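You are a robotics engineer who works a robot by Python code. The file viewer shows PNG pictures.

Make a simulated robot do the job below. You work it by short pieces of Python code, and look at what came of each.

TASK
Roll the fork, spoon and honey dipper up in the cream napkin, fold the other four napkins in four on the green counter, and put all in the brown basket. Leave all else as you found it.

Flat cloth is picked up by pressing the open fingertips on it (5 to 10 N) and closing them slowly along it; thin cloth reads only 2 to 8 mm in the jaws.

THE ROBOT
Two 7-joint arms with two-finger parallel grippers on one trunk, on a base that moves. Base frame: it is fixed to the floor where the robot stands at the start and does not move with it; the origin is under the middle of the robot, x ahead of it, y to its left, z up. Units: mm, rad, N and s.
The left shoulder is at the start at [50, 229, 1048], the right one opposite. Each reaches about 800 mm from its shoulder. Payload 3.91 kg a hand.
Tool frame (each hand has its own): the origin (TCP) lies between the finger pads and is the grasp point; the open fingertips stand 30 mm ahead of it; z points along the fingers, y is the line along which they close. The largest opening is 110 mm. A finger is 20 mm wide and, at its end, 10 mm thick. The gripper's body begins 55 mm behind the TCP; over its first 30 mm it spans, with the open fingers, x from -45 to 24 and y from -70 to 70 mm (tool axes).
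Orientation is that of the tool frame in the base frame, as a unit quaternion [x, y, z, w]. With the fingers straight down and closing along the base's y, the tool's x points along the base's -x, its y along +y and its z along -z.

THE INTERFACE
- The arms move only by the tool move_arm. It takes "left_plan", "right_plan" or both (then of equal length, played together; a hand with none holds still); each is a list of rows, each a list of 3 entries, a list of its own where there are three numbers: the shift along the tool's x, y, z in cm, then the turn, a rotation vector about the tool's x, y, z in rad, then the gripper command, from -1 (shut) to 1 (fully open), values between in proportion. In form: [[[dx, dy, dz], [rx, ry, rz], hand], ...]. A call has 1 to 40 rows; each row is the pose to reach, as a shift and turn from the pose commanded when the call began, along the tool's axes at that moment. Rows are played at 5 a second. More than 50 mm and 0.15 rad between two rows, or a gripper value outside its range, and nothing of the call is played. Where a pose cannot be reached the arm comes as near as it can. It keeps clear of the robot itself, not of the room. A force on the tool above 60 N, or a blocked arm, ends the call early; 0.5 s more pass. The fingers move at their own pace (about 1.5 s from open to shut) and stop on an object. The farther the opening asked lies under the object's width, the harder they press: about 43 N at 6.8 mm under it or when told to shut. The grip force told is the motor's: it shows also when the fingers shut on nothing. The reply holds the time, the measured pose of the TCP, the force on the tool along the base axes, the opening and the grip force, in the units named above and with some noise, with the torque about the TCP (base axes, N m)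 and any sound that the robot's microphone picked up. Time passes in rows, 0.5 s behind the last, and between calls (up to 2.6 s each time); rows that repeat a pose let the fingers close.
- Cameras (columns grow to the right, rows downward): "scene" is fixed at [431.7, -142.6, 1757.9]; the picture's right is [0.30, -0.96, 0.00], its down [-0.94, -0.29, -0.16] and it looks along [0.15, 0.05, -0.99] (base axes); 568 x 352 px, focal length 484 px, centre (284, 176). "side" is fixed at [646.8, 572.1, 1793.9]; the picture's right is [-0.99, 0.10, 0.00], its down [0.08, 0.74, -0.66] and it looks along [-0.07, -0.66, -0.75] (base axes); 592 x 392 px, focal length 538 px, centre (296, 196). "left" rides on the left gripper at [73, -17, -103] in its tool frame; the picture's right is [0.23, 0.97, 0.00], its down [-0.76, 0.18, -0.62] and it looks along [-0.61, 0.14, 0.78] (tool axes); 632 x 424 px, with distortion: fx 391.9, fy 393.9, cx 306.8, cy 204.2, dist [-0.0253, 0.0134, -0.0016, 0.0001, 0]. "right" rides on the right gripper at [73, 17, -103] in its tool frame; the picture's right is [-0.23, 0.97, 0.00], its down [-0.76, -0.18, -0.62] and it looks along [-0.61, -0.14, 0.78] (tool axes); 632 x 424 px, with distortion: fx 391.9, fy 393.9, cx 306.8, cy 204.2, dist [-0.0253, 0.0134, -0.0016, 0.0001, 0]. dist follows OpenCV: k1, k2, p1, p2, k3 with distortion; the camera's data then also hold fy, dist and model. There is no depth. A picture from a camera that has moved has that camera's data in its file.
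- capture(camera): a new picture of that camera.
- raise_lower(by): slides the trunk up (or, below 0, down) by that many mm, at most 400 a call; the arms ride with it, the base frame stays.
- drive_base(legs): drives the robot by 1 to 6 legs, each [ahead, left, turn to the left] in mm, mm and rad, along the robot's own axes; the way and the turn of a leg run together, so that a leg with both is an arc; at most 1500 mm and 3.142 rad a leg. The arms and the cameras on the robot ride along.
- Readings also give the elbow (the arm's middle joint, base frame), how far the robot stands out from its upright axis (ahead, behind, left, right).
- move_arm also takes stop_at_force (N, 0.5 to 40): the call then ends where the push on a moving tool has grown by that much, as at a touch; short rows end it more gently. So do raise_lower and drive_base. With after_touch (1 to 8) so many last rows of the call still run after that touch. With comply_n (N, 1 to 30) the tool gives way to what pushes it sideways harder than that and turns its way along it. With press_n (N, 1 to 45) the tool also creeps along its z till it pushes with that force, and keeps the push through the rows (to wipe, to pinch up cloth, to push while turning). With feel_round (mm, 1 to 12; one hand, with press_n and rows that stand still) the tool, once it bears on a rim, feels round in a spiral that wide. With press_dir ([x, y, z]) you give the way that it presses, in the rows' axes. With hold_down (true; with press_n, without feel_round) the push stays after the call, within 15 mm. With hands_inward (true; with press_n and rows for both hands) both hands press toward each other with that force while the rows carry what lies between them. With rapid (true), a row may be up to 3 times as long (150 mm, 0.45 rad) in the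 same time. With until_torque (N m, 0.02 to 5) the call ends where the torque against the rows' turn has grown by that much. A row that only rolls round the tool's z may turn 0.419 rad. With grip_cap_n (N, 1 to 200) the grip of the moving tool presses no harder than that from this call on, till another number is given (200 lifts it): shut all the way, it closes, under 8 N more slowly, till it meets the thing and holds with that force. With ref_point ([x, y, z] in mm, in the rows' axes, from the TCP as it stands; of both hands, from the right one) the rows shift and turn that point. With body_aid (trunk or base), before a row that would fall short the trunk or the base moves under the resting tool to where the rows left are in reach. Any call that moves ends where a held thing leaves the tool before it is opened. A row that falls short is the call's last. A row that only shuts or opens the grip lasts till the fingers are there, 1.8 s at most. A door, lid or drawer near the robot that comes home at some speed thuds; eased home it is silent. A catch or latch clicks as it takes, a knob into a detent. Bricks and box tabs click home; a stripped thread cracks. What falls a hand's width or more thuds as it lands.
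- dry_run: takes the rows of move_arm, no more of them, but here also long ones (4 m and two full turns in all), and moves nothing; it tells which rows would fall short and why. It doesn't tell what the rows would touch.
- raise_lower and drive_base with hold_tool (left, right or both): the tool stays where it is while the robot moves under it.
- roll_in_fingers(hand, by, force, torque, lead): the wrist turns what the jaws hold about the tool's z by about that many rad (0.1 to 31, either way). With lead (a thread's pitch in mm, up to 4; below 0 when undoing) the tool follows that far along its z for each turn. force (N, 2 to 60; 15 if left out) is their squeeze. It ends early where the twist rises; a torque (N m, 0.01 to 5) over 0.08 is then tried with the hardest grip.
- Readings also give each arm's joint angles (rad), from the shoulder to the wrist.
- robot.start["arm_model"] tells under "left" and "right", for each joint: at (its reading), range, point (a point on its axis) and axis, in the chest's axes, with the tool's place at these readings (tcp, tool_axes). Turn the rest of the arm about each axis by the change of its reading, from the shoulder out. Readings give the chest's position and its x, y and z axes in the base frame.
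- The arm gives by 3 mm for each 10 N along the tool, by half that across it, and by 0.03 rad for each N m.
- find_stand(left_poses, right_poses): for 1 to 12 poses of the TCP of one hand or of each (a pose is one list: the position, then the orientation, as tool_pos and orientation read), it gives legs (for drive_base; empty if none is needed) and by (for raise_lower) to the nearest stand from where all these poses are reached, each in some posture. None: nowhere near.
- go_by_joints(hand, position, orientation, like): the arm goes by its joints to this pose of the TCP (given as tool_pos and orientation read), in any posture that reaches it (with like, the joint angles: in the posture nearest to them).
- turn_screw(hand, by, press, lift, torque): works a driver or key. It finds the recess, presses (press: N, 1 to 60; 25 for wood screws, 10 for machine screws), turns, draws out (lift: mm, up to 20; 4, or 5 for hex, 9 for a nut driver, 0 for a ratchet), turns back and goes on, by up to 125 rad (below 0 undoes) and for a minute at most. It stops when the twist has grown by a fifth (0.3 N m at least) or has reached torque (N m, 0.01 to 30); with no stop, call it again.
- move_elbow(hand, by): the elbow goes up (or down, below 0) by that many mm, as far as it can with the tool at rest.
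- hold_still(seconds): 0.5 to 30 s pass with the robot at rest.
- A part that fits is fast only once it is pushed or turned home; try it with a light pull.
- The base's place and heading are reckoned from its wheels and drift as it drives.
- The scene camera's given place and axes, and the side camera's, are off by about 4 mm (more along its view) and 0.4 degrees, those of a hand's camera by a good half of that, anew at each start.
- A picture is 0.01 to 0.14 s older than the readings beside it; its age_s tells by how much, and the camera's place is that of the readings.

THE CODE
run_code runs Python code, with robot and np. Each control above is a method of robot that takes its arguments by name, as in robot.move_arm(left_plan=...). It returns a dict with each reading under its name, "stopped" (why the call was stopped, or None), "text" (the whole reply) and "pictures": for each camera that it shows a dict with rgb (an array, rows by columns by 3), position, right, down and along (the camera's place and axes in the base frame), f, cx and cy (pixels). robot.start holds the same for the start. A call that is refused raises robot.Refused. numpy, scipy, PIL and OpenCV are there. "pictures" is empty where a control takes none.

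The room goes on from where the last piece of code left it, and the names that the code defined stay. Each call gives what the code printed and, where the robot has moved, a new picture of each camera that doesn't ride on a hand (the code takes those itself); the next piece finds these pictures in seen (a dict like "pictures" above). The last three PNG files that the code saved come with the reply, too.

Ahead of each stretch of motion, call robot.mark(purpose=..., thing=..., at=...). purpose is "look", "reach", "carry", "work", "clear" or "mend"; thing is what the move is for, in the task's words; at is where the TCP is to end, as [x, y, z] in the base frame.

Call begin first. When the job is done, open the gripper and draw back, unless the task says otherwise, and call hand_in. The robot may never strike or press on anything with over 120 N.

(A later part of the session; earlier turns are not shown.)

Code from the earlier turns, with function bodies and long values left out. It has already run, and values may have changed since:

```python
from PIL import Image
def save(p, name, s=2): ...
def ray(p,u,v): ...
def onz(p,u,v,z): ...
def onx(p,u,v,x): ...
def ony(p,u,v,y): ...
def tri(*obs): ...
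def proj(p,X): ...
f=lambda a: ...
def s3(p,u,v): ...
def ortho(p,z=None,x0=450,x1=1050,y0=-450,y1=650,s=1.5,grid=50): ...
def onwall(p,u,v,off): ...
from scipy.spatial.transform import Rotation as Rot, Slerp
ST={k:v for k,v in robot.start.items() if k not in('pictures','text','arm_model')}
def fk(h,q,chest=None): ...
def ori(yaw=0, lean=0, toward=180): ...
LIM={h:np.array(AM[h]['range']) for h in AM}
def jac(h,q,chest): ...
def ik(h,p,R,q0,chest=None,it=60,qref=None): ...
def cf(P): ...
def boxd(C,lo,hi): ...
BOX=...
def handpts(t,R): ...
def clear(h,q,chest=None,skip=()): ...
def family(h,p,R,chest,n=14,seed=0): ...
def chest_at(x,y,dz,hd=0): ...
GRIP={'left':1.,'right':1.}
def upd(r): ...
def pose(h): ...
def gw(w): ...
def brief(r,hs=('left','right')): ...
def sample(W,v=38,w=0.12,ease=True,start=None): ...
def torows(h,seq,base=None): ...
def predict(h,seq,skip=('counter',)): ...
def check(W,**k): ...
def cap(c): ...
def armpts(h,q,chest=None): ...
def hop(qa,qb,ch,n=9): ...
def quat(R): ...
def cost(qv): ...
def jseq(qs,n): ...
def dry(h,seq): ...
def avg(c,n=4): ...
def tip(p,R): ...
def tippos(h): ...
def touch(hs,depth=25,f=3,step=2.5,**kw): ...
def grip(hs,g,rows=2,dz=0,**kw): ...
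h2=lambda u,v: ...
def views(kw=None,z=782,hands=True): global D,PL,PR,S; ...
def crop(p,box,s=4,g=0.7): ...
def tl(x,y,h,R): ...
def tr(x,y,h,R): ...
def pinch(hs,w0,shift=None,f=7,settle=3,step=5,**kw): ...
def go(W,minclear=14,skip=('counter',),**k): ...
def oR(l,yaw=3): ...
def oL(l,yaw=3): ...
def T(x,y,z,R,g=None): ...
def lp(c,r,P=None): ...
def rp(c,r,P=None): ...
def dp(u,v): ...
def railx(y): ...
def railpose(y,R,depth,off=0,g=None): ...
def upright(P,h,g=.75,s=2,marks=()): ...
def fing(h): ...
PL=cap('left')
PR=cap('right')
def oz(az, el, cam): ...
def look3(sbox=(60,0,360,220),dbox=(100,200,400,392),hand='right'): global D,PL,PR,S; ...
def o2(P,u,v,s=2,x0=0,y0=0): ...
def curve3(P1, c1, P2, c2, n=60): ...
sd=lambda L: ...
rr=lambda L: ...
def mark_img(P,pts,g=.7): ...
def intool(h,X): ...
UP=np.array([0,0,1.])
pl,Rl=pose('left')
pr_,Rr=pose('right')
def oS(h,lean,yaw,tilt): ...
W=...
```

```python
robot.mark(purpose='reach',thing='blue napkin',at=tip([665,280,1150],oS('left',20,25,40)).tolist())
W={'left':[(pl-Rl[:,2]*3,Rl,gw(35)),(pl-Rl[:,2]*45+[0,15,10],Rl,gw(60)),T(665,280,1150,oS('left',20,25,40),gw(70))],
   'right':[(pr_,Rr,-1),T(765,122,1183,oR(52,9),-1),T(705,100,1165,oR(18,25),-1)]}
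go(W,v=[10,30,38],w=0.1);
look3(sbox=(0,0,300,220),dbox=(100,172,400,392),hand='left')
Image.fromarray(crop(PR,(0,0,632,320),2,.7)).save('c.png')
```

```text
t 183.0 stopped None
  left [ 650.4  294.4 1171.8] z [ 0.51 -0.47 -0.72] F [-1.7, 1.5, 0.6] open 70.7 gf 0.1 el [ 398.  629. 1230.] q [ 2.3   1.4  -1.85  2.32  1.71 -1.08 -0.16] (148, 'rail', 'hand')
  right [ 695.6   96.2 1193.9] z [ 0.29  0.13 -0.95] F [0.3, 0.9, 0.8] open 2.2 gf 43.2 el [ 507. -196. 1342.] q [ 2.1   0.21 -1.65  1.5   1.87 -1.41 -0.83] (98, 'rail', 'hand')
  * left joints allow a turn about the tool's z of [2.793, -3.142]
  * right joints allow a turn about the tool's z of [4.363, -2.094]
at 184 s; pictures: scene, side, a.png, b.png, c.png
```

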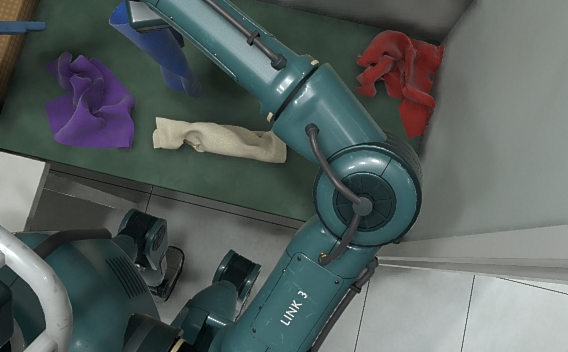

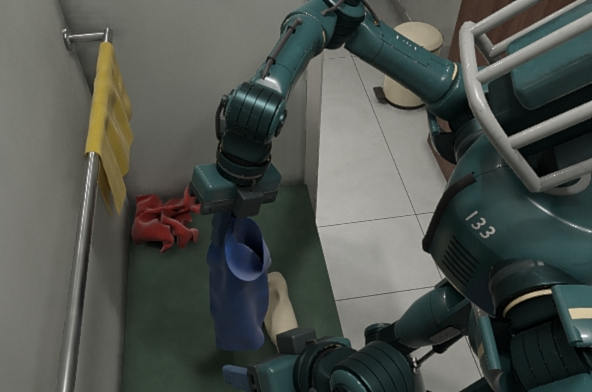

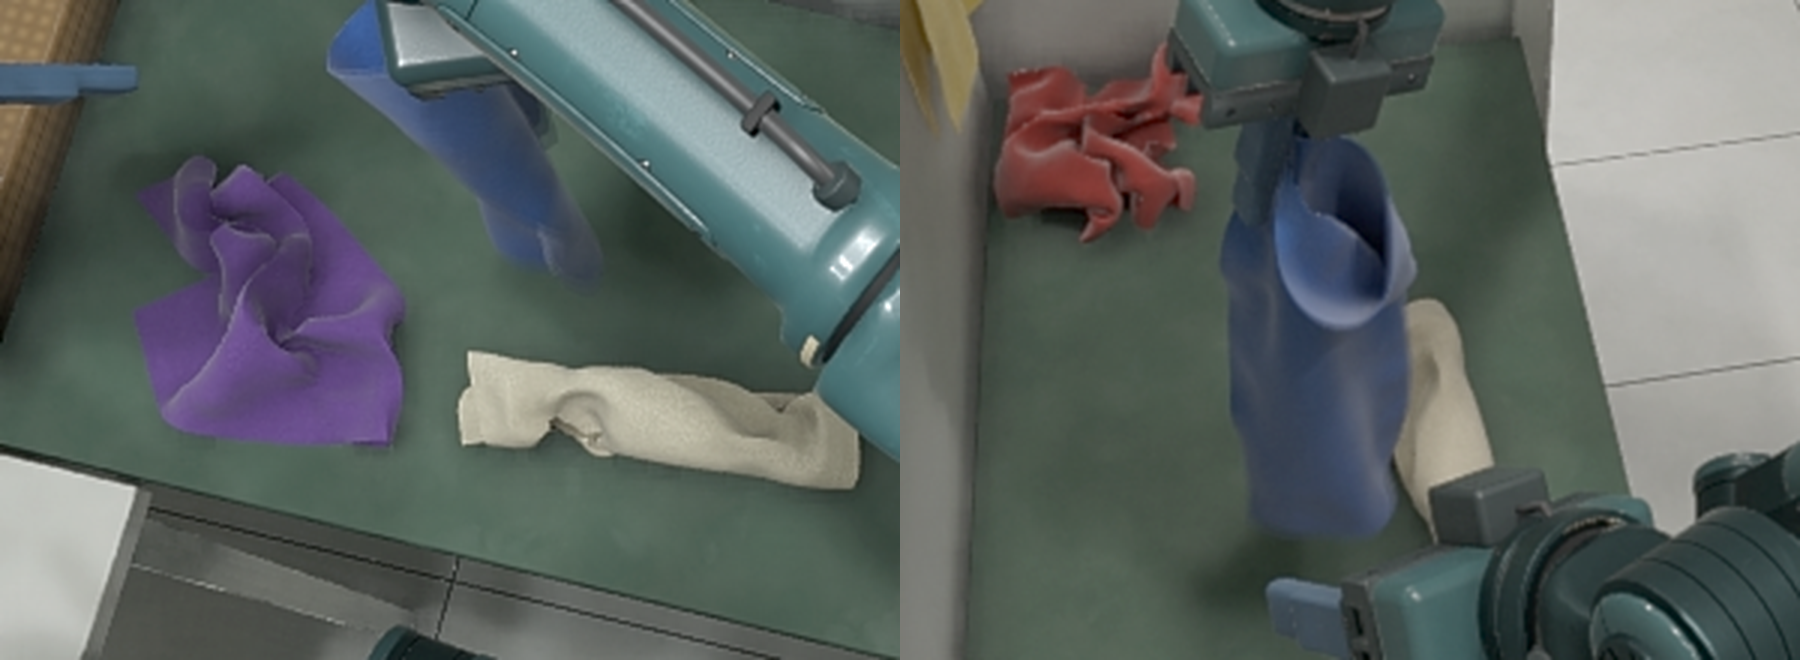

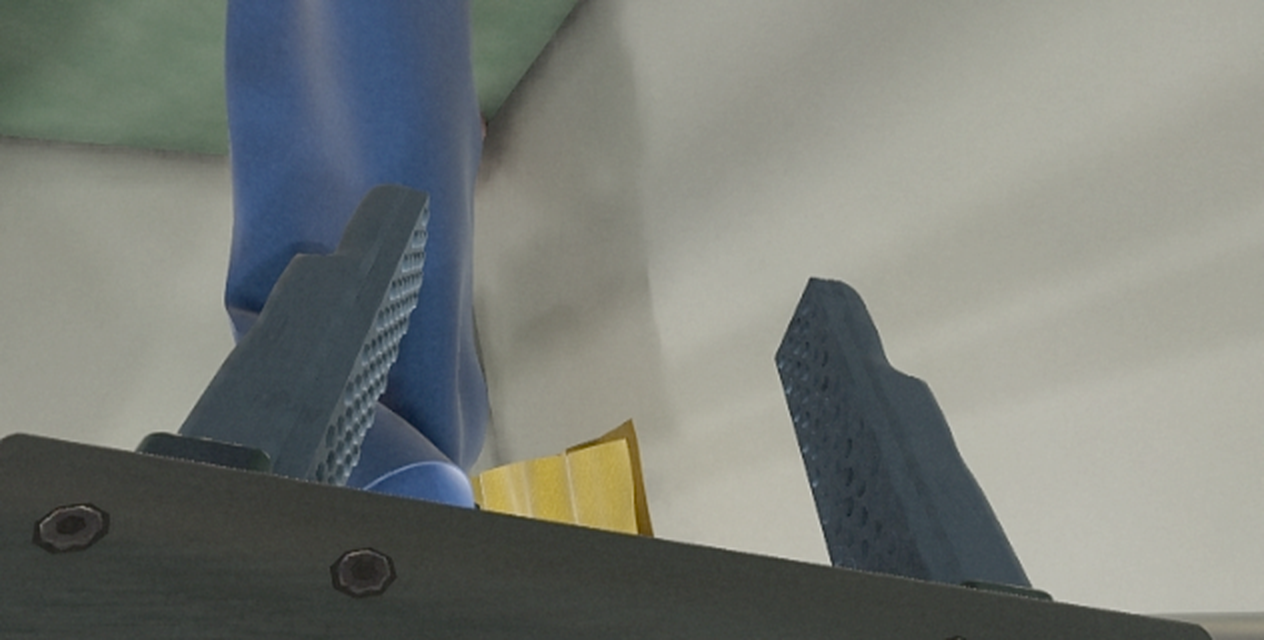

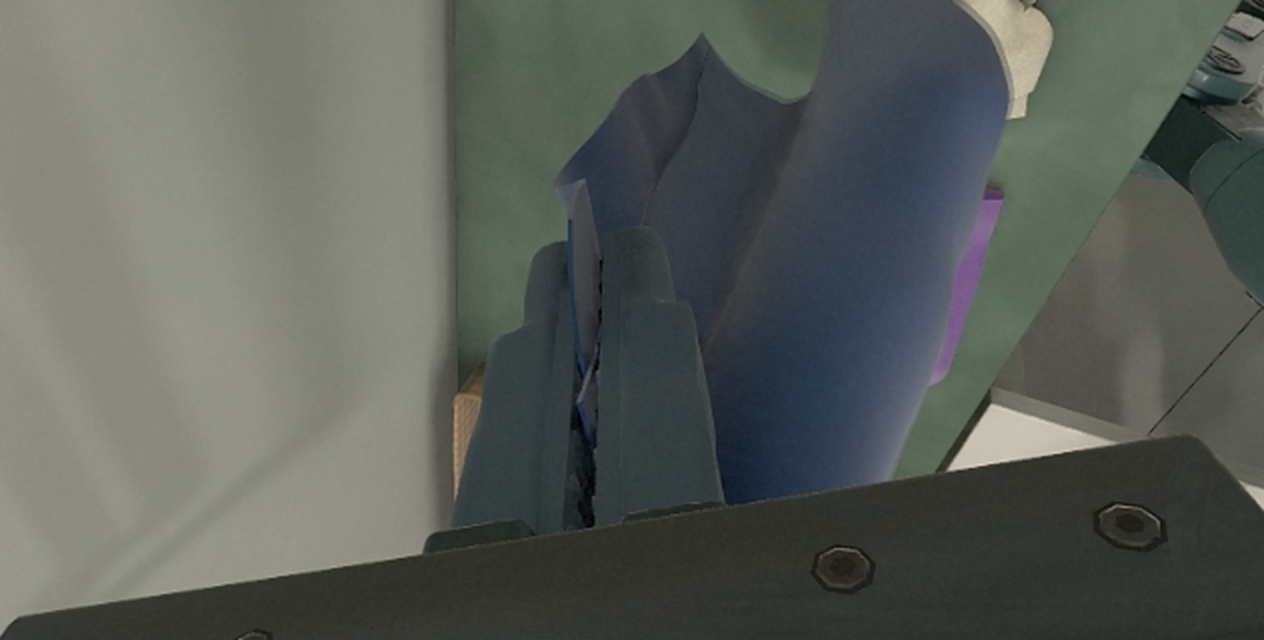

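```python
D=avg('side',8);S=avg('scene',8)
Image.fromarray(crop(D,(190,195,290,305),9,.65)).save('a.png')
Image.fromarray(crop(S,(95,0,215,105),9,.65)).save('b.png')
Image.fromarray(crop(PL,(60,80,300,280),5,.6)).save('c.png')
print(proj(D,[tippos('right')]),proj(S,[tippos('right')]),proj(PL,[tippos('right')]))
```

```text
[[222.54332206 244.2372902 ]] [[169.36025846  -1.80133781]] [[223.38275756 243.01939686]]
at 186 s; pictures: a.png, b.png, c.png
```

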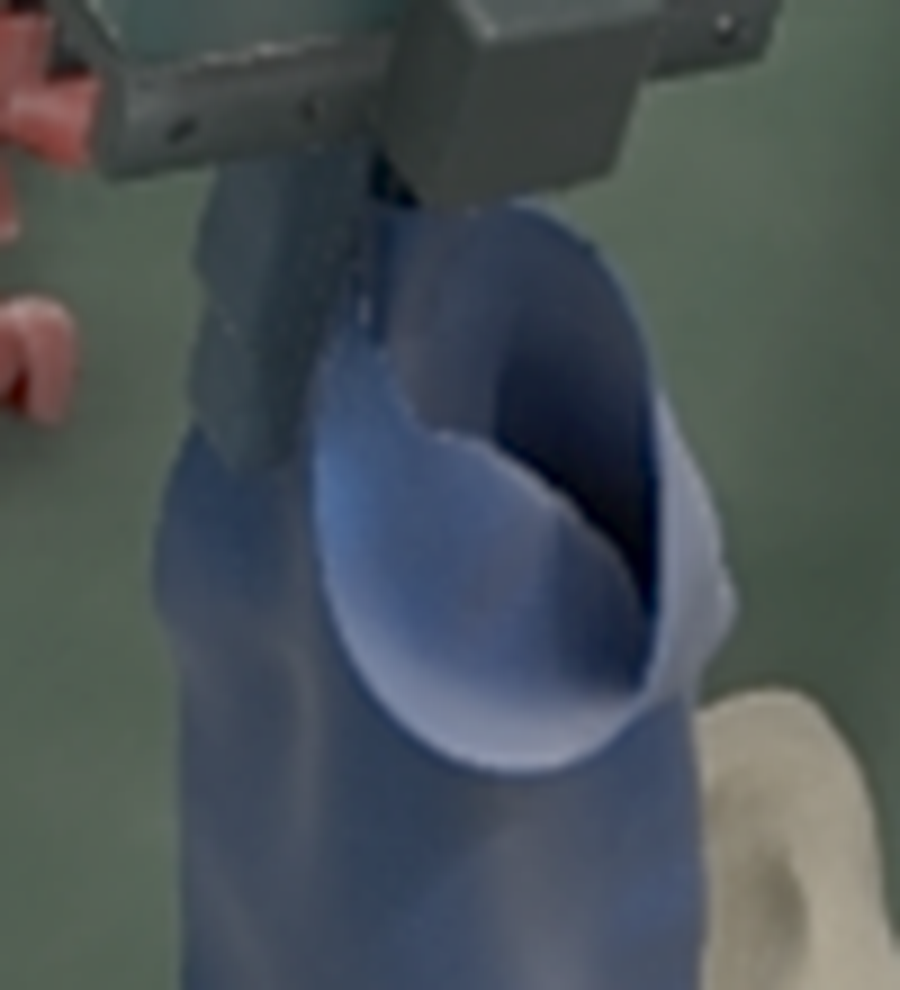

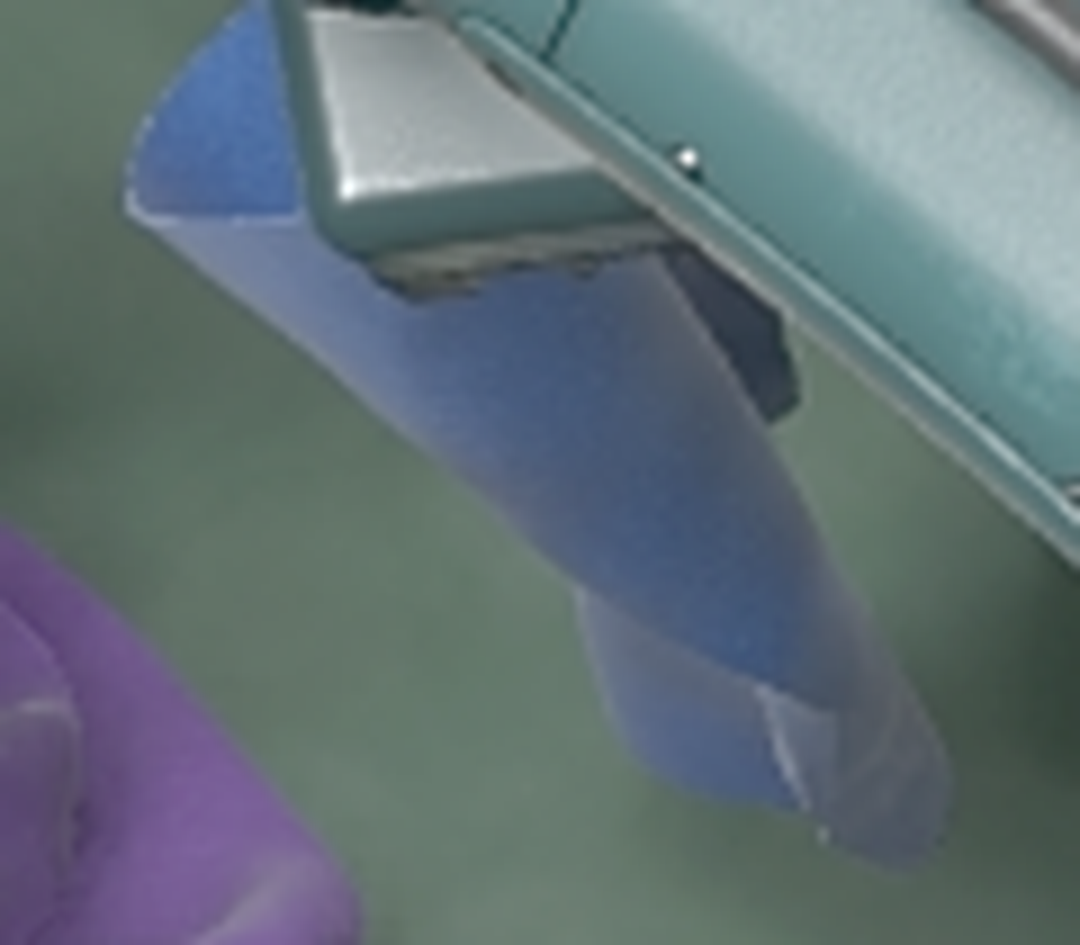

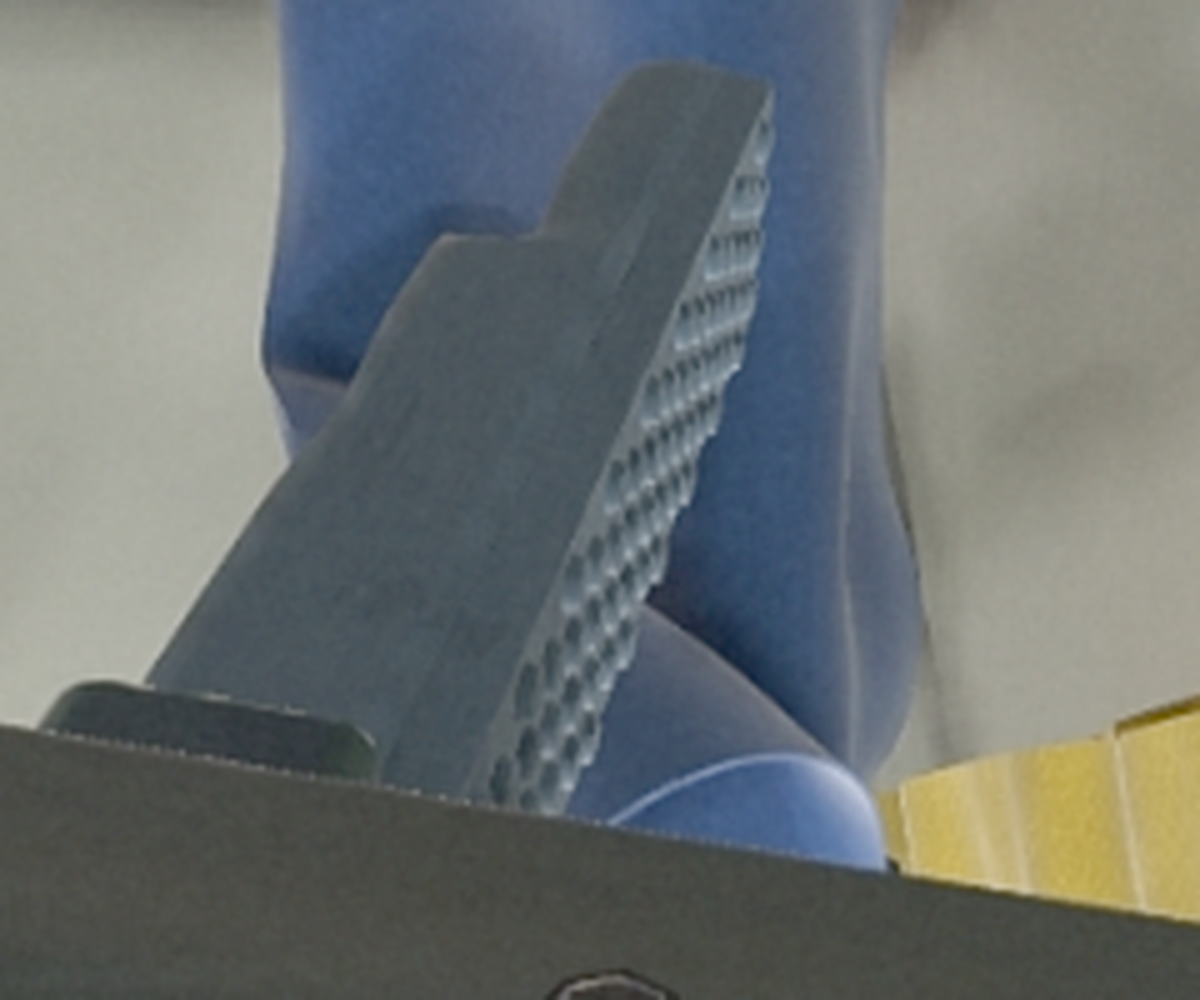

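```python
from scipy.interpolate import splprep,splev
def dens(pts,s,x0,y0,n=300):
    a=np.array(pts,float);a=np.stack([x0+(a[:,0]+.5)/s-.5,y0+(a[:,1]+.5)/s-.5],1)
    tck,_=splprep(a.T,s=0,k=min(2,len(a)-1));return np.array(splev(np.linspace(0,1,n),tck)).T
def match(P1,uv1,P2,c2,tol=1.0):
    # all crossings of the ray of uv1 with the curve c2 seen in P2
    o,d=ray(P1,*uv1);out=[];E=[]
    for u,v in c2:
        o2_,d2=ray(P2,u,v);n=np.cross(d,d2);E.append((o2_-o)@n/np.linalg.norm(n))
    E=np.array(E)
    for i in np.where(np.sign(E[:-1])!=np.sign(E[1:]))[0]: out.append(tri((P1,*uv1),(P2,*c2[i]))[0].tolist())
    if not out:
        i=abs(E).argmin();return ('near',round(E[i],1),tri((P1,*uv1),(P2,*c2[i]))[0].tolist())
    return out
cD=dens([(365,320),(325,370),(315,450),(325,580),(370,685),(440,752),(520,770),(590,748),(650,690),(660,550),(655,400),(610,265),(540,208),(450,200),(380,210)],9,190,195)
for uv in dens([(258,0),(200,50),(150,115),(127,190),(135,215),(200,217),(300,218)],9,95,0,9): print('S',uv.round(1),match(S,uv,D,cD))
for uv in dens([(612,822),(680,782),(790,755),(850,785),(883,840)],5,60,80,6): print('L',uv.round(1),match(PL,uv,D,cD))
print(tippos('right'))
```

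```text
S [123.2  -0.4] [[685.0, 158.1, 1164.4], [653.8, 121.4, 1236.8]]
S [118.6   3.3] [[678.5, 162.2, 1164.1], [649.5, 127.1, 1232.6]]
S [114.5   7.6] [[670.7, 164.7, 1165.1], [646.9, 134.6, 1223.2]]
S [111.1  12.5] [[661.1, 164.6, 1168.9], [647.1, 146.0, 1204.7]]
S [108.8  18.1] ('near', np.float64(-0.4), [648.8, 158.8, 1180.4])
S [109.8  23.8] ('near', np.float64(-5.7), [646.4, 156.7, 1175.7])
S [115.9  23.8] ('near', np.float64(-1.4), [648.4, 152.3, 1170.5])
S [122.2  23.3] [[656.7, 152.5, 1154.7], [647.6, 140.8, 1178.6]]
S [127.9  23.8] [[661.6, 149.4, 1145.6], [647.1, 131.1, 1184.1]]
L [182. 244.] [[652.5, 157.2, 1168.2], [689.6, 44.1, 1155.6]]
L [193.  237.3] [[658.5, 160.7, 1165.4]]
L [205.2 232. ] [[700.7, 74.6, 1151.4], [665.9, 162.7, 1163.4]]
L [218.  230.7] [[702.4, 97.3, 1154.7], [674.4, 162.9, 1163.5]]
L [229.5 236.5] [[701.0, 120.2, 1163.2], [681.2, 163.2, 1168.1]]
L [236.2 247.6] [[699.7, 130.9, 1173.1], [682.6, 167.1, 1176.0]]
[ 704.16632621  100.15114938 1165.4218246 ]
at 186 s; pictures: none, as the robot has not moved
```

```python
print('bulge',tri(o2(D,735,603,9,190,195),o2(PL,268,365,5,60,80)))
for uv in [(250,295),(400,420),(580,590)]:
    P,u,v=o2(S,*uv,9,95,0);print(uv,[onx(P,u,v,x).round() for x in (647,660,675)])
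for uv in [(640,605),(750,685),(830,760)]:
    P,u,v=o2(PL,*uv,5,60,80);print('L',uv,[ony(P,u,v,y).round() for y in (110,130,150)])
Mp=np.array([650,157,1176.])
for l,yw,t in [(0,44,45),(10,44,45),(10,40,50)]:
    R=oS('left',l,yw,t);tp=Mp-R[:,0]*22+R[:,2]*24
    print(l,yw,t,'tips',tp.round(),'z',R[:,2].round(2),'x',R[:,0].round(2))
    H=np.array([(700,131,1173),(685,158,1164),(671,165,1165),(661,165,1169),(649,157,1176),(647,141,1179),(647,131,1184)],float)
    print(((H-tp)@R).round())
    check({'left':[T(*(tp-R[:,2]*25+R[:,0]*30),R,gw(75)),T(*tp,R,gw(75))]});
```

```text
bulge (array([ 635.2,   80.6, 1082.9]), [0.1, 0.1])
(250, 295) [array([ 647.,  151., 1148.]), array([ 660.,  169., 1111.]), array([ 675.,  189., 1069.])]
(400, 420) [array([ 647.,  139., 1112.]), array([ 660.,  156., 1073.]), array([ 675.,  175., 1028.])]
(580, 590) [array([ 647.,  125., 1053.]), array([ 660.,  141., 1011.]), array([675., 159., 961.])]
L (640, 605) [array([ 677.,  110., 1131.]), array([ 670.,  130., 1136.]), array([ 662.,  150., 1140.])]
L (750, 685) [array([ 692.,  110., 1145.]), array([ 684.,  130., 1148.]), array([ 676.,  150., 1152.])]
L (830, 760) [array([ 703.,  110., 1158.]), array([ 694.,  130., 1160.]), array([ 685.,  150., 1163.])]
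0 44 45 tips [ 673.  134. 1175.] z [ 0.49 -0.51 -0.71] x [-0.49  0.51 -0.71]
[[-14.  18.  16.]
 [ 14.  26.   1.]
 [ 24.  21. -10.]
 [ 26.  13. -18.]
 [ 22.  -1. -24.]
 [ 13. -13. -19.]
 [  5. -20. -18.]]
left 7 rows {'clear': (138, 'rail', 'hand', 6), 'ikerr': np.float64(0.0), 'lim': np.float64(0.15), 'q': [2.28, 0.87, -1.82, 2.21, 1.59, -0.94, 0.78], 'el': [498.0, 539.0, 1324.0]}
dry: every row is in reach
10 44 45 tips [ 673.  134. 1175.] z [ 0.58 -0.42 -0.7 ] x [-0.4   0.59 -0.7 ]
[[-11.  17.  18.]
 [ 17.  23.   4.]
 [ 26.  18.  -8.]
 [ 27.  12. -16.]
 [ 22.  -1. -25.]
 [ 12. -13. -21.]
 [  2. -19. -20.]]
left 6 rows {'clear': (151, 'rail', 'hand', 5), 'ikerr': np.float64(0.0), 'lim': np.float64(0.12), 'q': [2.3, 0.81, -1.82, 2.25, 1.46, -1.03, 0.83], 'el': [502.0, 524.0, 1336.0]}
dry: every row is in reach
10 40 50 tips [ 671.  132. 1177.] z [ 0.58 -0.52 -0.63] x [-0.31  0.58 -0.75]
[[ -6.  21.  20.]
 [ 21.  25.   3.]
 [ 28.  19.  -9.]
 [ 28.  12. -17.]
 [ 22.  -1. -25.]
 [ 11. -12. -19.]
 [  2. -17. -17.]]
left 6 rows {'clear': (154, 'rail', 'hand', 5), 'ikerr': np.float64(0.0), 'lim': np.float64(0.09), 'q': [2.28, 0.89, -1.82, 2.3, 1.39, -0.93, 0.78], 'el': [496.0, 542.0, 1321.0]}
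dry: every row is in reach
at 186 s; pictures: scene, side
```

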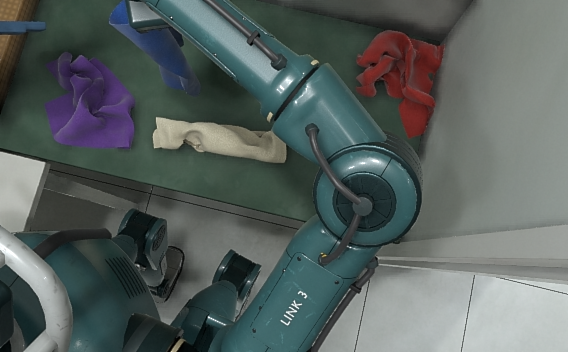

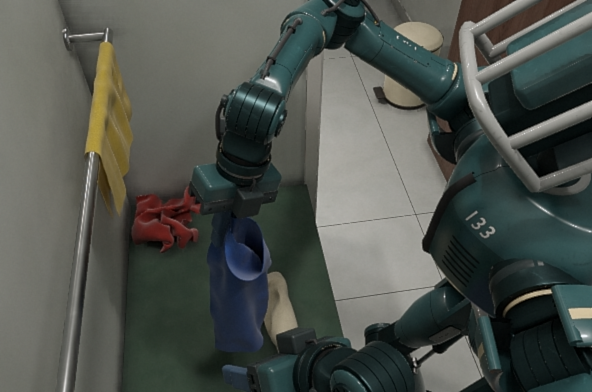

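```python
def handpts(p,R,h):
    sg=-1 if h=='left' else 1
    def boxp(lo,hi,st=10):
        g=np.stack(np.meshgrid(*[np.linspace(a,b,max(2,int((b-a)/st)+1)) for a,b in zip(lo,hi)],indexing='ij'),-1).reshape(-1,3);return g
    P=[boxp((-45,-70,-85),(24,70,-55)),boxp((-42,-55,-150),(42,55,-85),14),boxp((42,sg*17-25,-130),(95,sg*17+25,-85),12),boxp((-45,-45,-300),(45,45,-150),18)]
    return np.concatenate(P)@R.T+p
from scipy.spatial import cKDTree
def gap(L,Rr_):
    return round(float(cKDTree(handpts(*L[:2],'left')).query(handpts(*Rr_[:2],'right'))[0].min()),1)
far=np.array([685,158,1164.]);near=np.array([647,124,1187.])
yv=(far-near)/np.linalg.norm(far-near);c=(far+near)/2
u=Mp-c;u-=yv*(u@yv);print('sag',np.linalg.norm(u),(Mp-c)@yv);u/=np.linalg.norm(u);n=np.cross(yv,u);print(yv.round(2),u.round(2),n.round(2))
for t in (40,50,60):
    z=-np.cos(np.radians(t))*n-np.sin(np.radians(t))*u;R=np.stack([np.cross(yv,z),yv,z],1)
    tp=c-n*13+u*1
    print(t,tp.round(),z.round(2),R[:,0].round(2),'gap',gap(T(*tp,R),pose('right')));print(((H-tp)@R).round().tolist())
    S_=sample({'left':[T(*(tp-z*30),R,gw(75)),T(*tp,R,gw(75))]});print(len(S_['left']),predict('left',S_['left']))
```

```text
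sag 22.592659246703292 -1.3497215128878213
[ 0.68  0.61 -0.41] [-0.67  0.74 -0.  ] [0.3  0.28 0.91]
40 [ 661.  138. 1164.] [ 0.2  -0.69 -0.7 ] [-0.71  0.39 -0.59] gap 21.9
[[-36.0, 18.0, 6.0], [-9.0, 28.0, -9.0], [3.0, 22.0, -18.0], [8.0, 14.0, -22.0], [9.0, -2.0, -24.0], [2.0, -14.0, -15.0], [-5.0, -22.0, -12.0]]
Traceback (most recent call last):
  File "code91", line 18, in <module>
    S_=sample({'left':[T(*(tp-z*30),R,gw(75)),T(*tp,R,gw(75))]});print(len(S_['left']),predict('left',S_['left']))
                                                                                       ~~~~~~~^^^^^^^^^^^^^^^^^^^
  File "code8", line 44, in predict
    q,e=ik(h,p,R,q);emax=max(emax,e);c=clear(h,q,skip=skip)+(i,);ml=min(ml,np.minimum(q-LIM[h][:,0],LIM[h][:,1]-q).min())
                                       ~~~~~^^^^^^^^^^^^^^^
  File "code6", line 40, in clear
    pts,rad,nm=armpts(h,q,chest);C=cf(pts);best=(1e9,)
               ~~~~~~^^^^^^^^^^^
  File "code9", line 7, in armpts
    a,b=handpts(t,R);return np.r_[pts,a],np.r_[rad,b],nm+['hand']*len(b)
        ~~~~~~~^^^^^
TypeError: handpts() missing 1 required positional argument: 'h'
at 186 s; pictures: none, as the robot has not moved
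```

```python
import linecache
hbox=handpts
def gap(L,Rr_):
    return round(float(cKDTree(hbox(*L[:2],'left')).query(hbox(*Rr_[:2],'right'))[0].min()),1)
import re
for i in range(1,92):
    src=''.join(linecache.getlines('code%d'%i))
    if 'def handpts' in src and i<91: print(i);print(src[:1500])
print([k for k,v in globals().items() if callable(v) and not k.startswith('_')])
```

```text
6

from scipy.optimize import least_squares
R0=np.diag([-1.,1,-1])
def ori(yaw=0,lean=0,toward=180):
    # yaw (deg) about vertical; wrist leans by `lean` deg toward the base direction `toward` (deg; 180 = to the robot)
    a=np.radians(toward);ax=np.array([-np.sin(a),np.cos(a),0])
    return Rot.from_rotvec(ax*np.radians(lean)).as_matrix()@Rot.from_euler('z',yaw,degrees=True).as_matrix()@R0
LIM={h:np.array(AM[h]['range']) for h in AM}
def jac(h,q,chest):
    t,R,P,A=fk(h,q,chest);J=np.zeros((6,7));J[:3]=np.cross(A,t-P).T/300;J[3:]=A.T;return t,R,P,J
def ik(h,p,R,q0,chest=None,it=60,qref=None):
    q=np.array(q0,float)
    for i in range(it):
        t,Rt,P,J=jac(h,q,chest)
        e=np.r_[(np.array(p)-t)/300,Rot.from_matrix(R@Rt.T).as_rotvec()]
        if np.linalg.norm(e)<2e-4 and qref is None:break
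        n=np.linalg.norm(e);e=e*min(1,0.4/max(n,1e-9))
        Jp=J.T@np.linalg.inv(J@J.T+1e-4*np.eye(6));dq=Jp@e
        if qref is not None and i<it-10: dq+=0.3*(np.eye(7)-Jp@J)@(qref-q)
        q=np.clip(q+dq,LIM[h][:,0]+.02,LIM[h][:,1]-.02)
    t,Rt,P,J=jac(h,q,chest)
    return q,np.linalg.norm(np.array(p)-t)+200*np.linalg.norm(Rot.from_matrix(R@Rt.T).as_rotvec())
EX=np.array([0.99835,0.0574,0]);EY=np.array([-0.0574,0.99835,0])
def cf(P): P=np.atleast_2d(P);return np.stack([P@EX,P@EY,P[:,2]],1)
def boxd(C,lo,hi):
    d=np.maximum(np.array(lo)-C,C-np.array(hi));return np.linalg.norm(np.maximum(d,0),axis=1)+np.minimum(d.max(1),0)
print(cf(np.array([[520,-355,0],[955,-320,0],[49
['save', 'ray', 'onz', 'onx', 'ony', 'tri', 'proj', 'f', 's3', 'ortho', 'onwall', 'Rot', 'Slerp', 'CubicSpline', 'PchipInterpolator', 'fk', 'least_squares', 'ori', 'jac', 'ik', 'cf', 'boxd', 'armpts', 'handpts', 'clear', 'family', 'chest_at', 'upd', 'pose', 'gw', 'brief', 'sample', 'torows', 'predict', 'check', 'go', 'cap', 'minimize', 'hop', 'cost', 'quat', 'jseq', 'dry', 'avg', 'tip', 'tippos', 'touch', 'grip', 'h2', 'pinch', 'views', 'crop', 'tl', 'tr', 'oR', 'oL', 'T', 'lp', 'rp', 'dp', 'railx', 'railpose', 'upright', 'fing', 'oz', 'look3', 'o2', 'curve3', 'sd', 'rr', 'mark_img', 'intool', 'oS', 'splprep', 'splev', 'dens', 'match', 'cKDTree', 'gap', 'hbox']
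at 186 s; pictures: none, as the robot has not moved
```

```python
src=''.join(linecache.getlines('code6'));i=src.index('def handpts');j=src.index('\ndef ',i+5);print(src[i:j]);exec(src[i:j])
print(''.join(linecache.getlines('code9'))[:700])
for t in (40,50,60):
    z=-np.cos(np.radians(t))*n-np.sin(np.radians(t))*u;R=np.stack([np.cross(yv,z),yv,z],1)
    tp=c-n*16+u*1
    print(t,tp.round(),z.round(2),R[:,0].round(2),'gap',gap(T(*tp,R),pose('right')));print(((H-tp)@R).round().tolist())
    S_=sample({'left':[T(*(tp-z*30),R,gw(75)),T(*tp,R,gw(75))]});print(len(S_['left']),predict('left',S_['left']))
```

```text
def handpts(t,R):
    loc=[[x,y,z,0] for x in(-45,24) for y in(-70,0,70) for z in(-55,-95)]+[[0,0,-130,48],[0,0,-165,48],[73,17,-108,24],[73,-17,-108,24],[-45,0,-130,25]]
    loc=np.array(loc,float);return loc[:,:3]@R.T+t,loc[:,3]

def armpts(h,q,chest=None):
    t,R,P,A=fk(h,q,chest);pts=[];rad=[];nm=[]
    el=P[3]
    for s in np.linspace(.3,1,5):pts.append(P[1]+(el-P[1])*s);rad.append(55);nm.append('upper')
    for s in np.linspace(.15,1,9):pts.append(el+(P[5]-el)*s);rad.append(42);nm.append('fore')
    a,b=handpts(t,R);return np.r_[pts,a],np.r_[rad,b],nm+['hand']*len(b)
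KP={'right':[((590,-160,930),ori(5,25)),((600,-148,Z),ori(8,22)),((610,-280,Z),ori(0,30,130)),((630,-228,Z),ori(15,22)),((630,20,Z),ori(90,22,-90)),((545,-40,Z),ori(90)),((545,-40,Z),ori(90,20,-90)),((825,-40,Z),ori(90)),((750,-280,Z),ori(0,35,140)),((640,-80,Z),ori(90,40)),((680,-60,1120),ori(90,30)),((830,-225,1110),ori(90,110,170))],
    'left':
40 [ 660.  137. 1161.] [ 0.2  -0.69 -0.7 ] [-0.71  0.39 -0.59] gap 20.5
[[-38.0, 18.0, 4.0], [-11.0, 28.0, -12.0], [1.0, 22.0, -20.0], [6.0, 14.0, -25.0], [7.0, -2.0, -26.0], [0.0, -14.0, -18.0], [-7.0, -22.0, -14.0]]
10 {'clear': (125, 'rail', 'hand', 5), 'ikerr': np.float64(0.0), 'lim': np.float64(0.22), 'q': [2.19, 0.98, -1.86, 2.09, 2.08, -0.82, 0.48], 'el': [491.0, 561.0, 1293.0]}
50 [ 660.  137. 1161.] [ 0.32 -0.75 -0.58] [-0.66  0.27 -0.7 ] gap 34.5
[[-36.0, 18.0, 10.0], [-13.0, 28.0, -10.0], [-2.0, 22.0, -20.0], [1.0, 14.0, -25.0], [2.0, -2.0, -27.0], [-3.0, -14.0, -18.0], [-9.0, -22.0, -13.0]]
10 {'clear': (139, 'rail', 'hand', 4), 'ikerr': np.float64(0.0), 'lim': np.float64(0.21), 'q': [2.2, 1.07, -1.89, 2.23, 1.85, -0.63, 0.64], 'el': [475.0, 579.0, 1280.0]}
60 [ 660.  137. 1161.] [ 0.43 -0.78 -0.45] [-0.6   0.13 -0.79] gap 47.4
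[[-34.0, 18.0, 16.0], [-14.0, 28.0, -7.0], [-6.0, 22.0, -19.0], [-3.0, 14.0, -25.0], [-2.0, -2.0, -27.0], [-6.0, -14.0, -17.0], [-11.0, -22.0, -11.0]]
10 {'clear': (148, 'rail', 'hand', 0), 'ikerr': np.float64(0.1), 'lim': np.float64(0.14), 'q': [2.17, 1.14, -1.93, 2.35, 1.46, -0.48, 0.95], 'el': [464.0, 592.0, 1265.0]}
at 186 s; pictures: none, as the robot has not moved
```

```python
t=42;z=-np.cos(np.radians(t))*n-np.sin(np.radians(t))*u;RM=np.stack([np.cross(yv,z),yv,z],1);tp=c-n*16
robot.mark(purpose='reach',thing='blue napkin',at=tip(tp,RM).tolist())
go({'left':[T(*(tp-z*45+u*15),RM,gw(80)),T(*tp,RM,gw(76))]},v=[38,20]);
look3(sbox=(0,0,300,220),dbox=(100,172,400,392),hand='left')
Image.fromarray(crop(PR,(0,0,632,320),2,.7)).save('c.png')
```

```text
t 188.5 stopped None
  left [ 654.6  157.7 1180.3] z [ 0.22 -0.7  -0.68] F [-1.4, 1.4, 0.5] open 77.8 gf 0.1 el [ 489.  564. 1292.] q [ 2.19  0.99 -1.87  2.12  2.05 -0.78  0.5 ] (129, 'rail', 'hand')
  * left joints allow a turn about the tool's z of [3.491, -2.967]
at 188 s; pictures: scene, side, a.png, b.png, c.png
```

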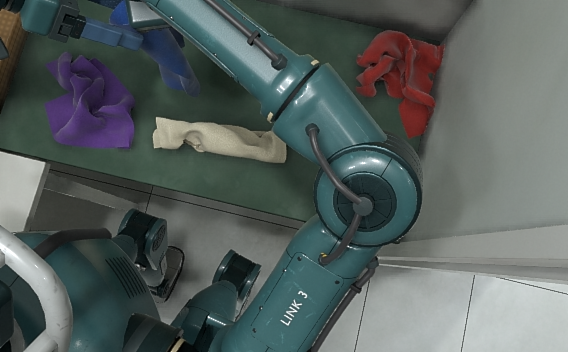

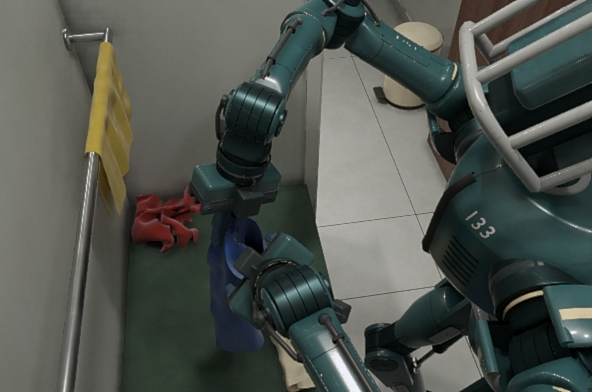

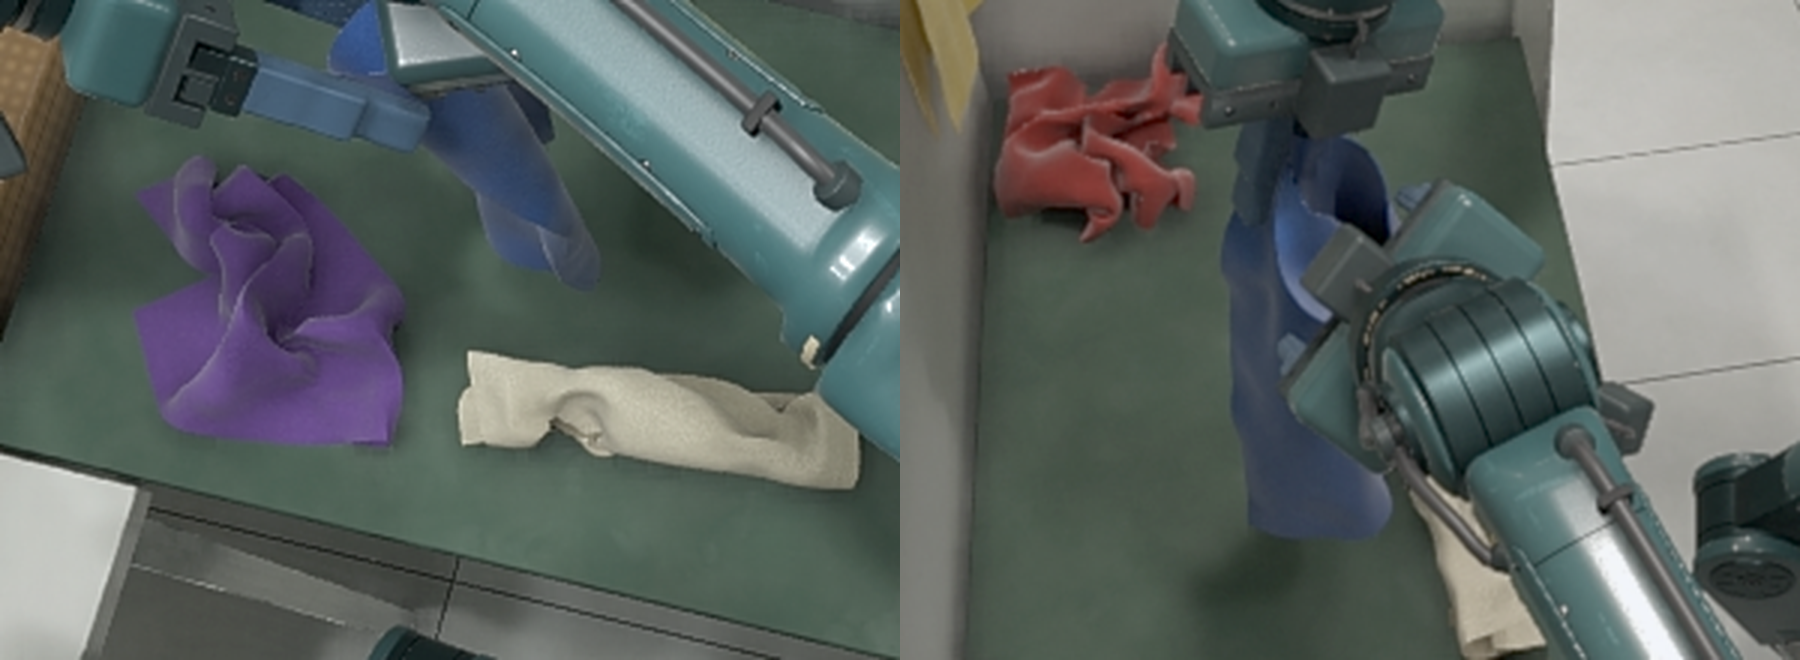

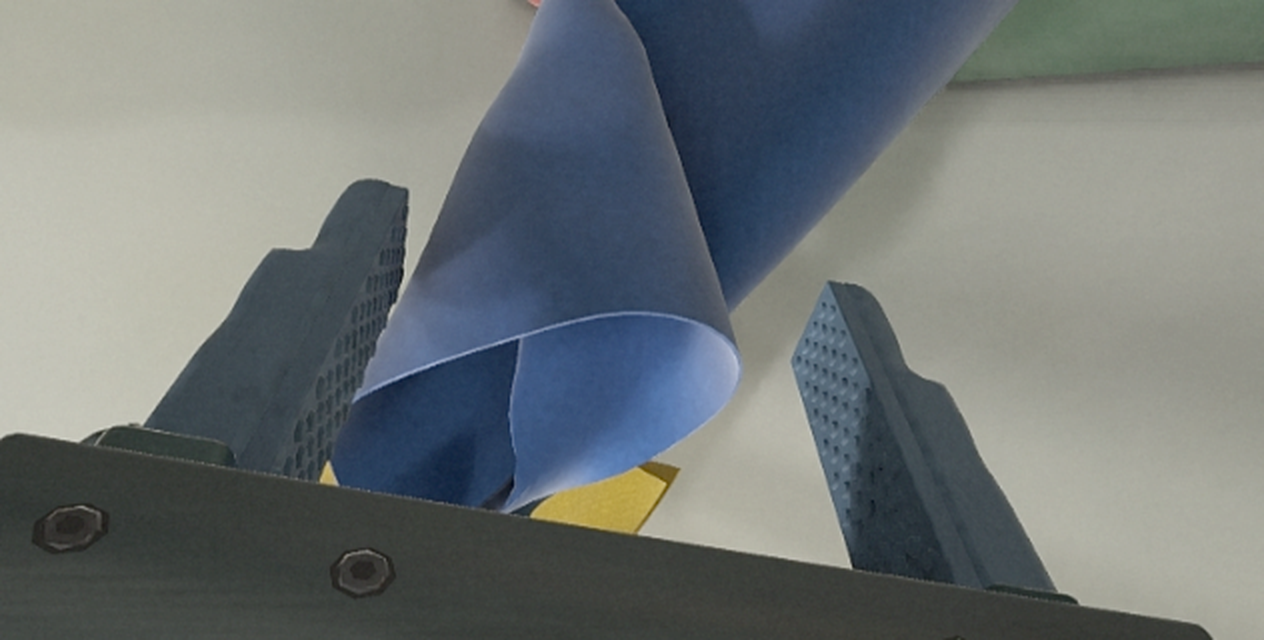

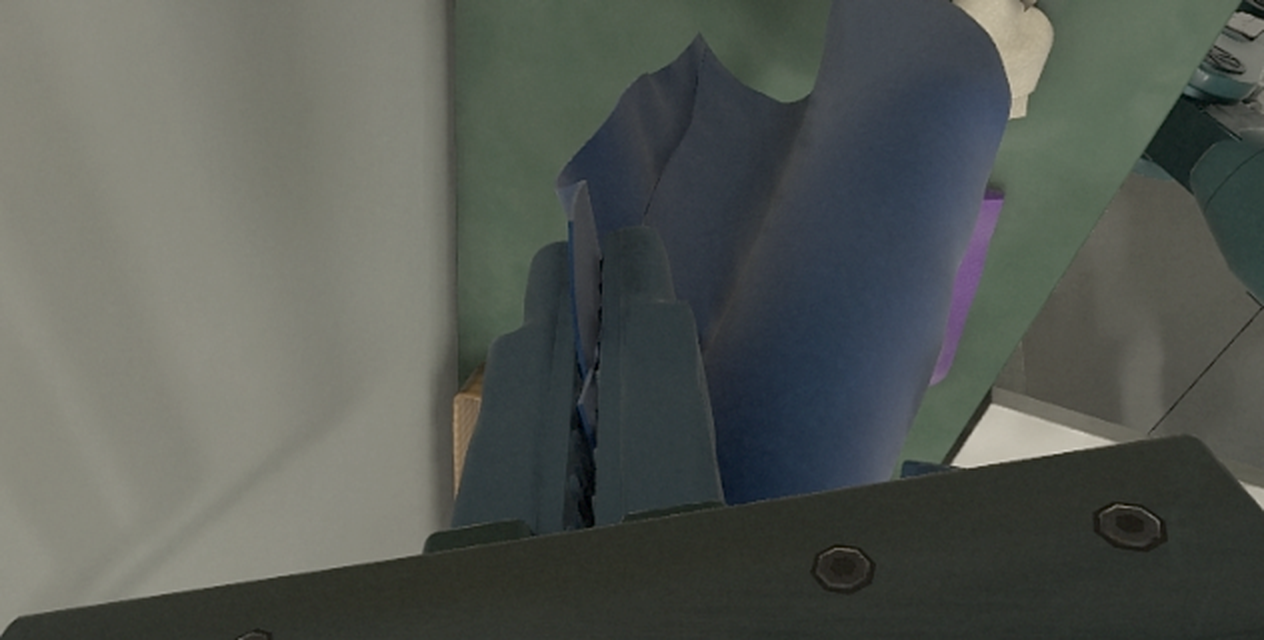

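```python
P_old=PL
Image.fromarray(mark_img(PL,[(H,(255,0,0))]) if False else crop(PL,(0,0,632,320),2,.7)).save('c.png')
print((proj(PL,H)*2).round().tolist())
robot.mark(purpose='work',thing='blue napkin',at=pose('left')[0].tolist())
p,R=pose('left')
seq=[(p,R,gw(w)) for w in (60,48,36,24,12)]+[(p,R,-1)]*2
r=upd(robot.move_arm(left_plan=torows('left',seq)));GRIP['left']=-1;brief(r,['left'])
look3(sbox=(0,0,300,220),dbox=(100,172,400,392),hand='left')
```

```text
[[652.0, 436.0], [740.0, 399.0], [737.0, 371.0], [701.0, 357.0], [608.0, 339.0], [530.0, 327.0], [480.0, 338.0]]
t 196.6 stopped None
  left [ 654.6  157.7 1180.3] z [ 0.22 -0.7  -0.68] F [-1.4, 1.4, 0.8] open 2.5 gf 9.5 el [ 489.  564. 1291.] q [ 2.19  0.99 -1.86  2.12  2.05 -0.78  0.5 ] (129, 'rail', 'hand')
  * left_mean force [-1.39, 1.36, 0.7]
  * right_mean force [0.2, 1.06, 0.66]
  * left joints allow a turn about the tool's z of [3.491, -2.967]
at 197 s; pictures: scene, side, c.png, a.png, b.png
```

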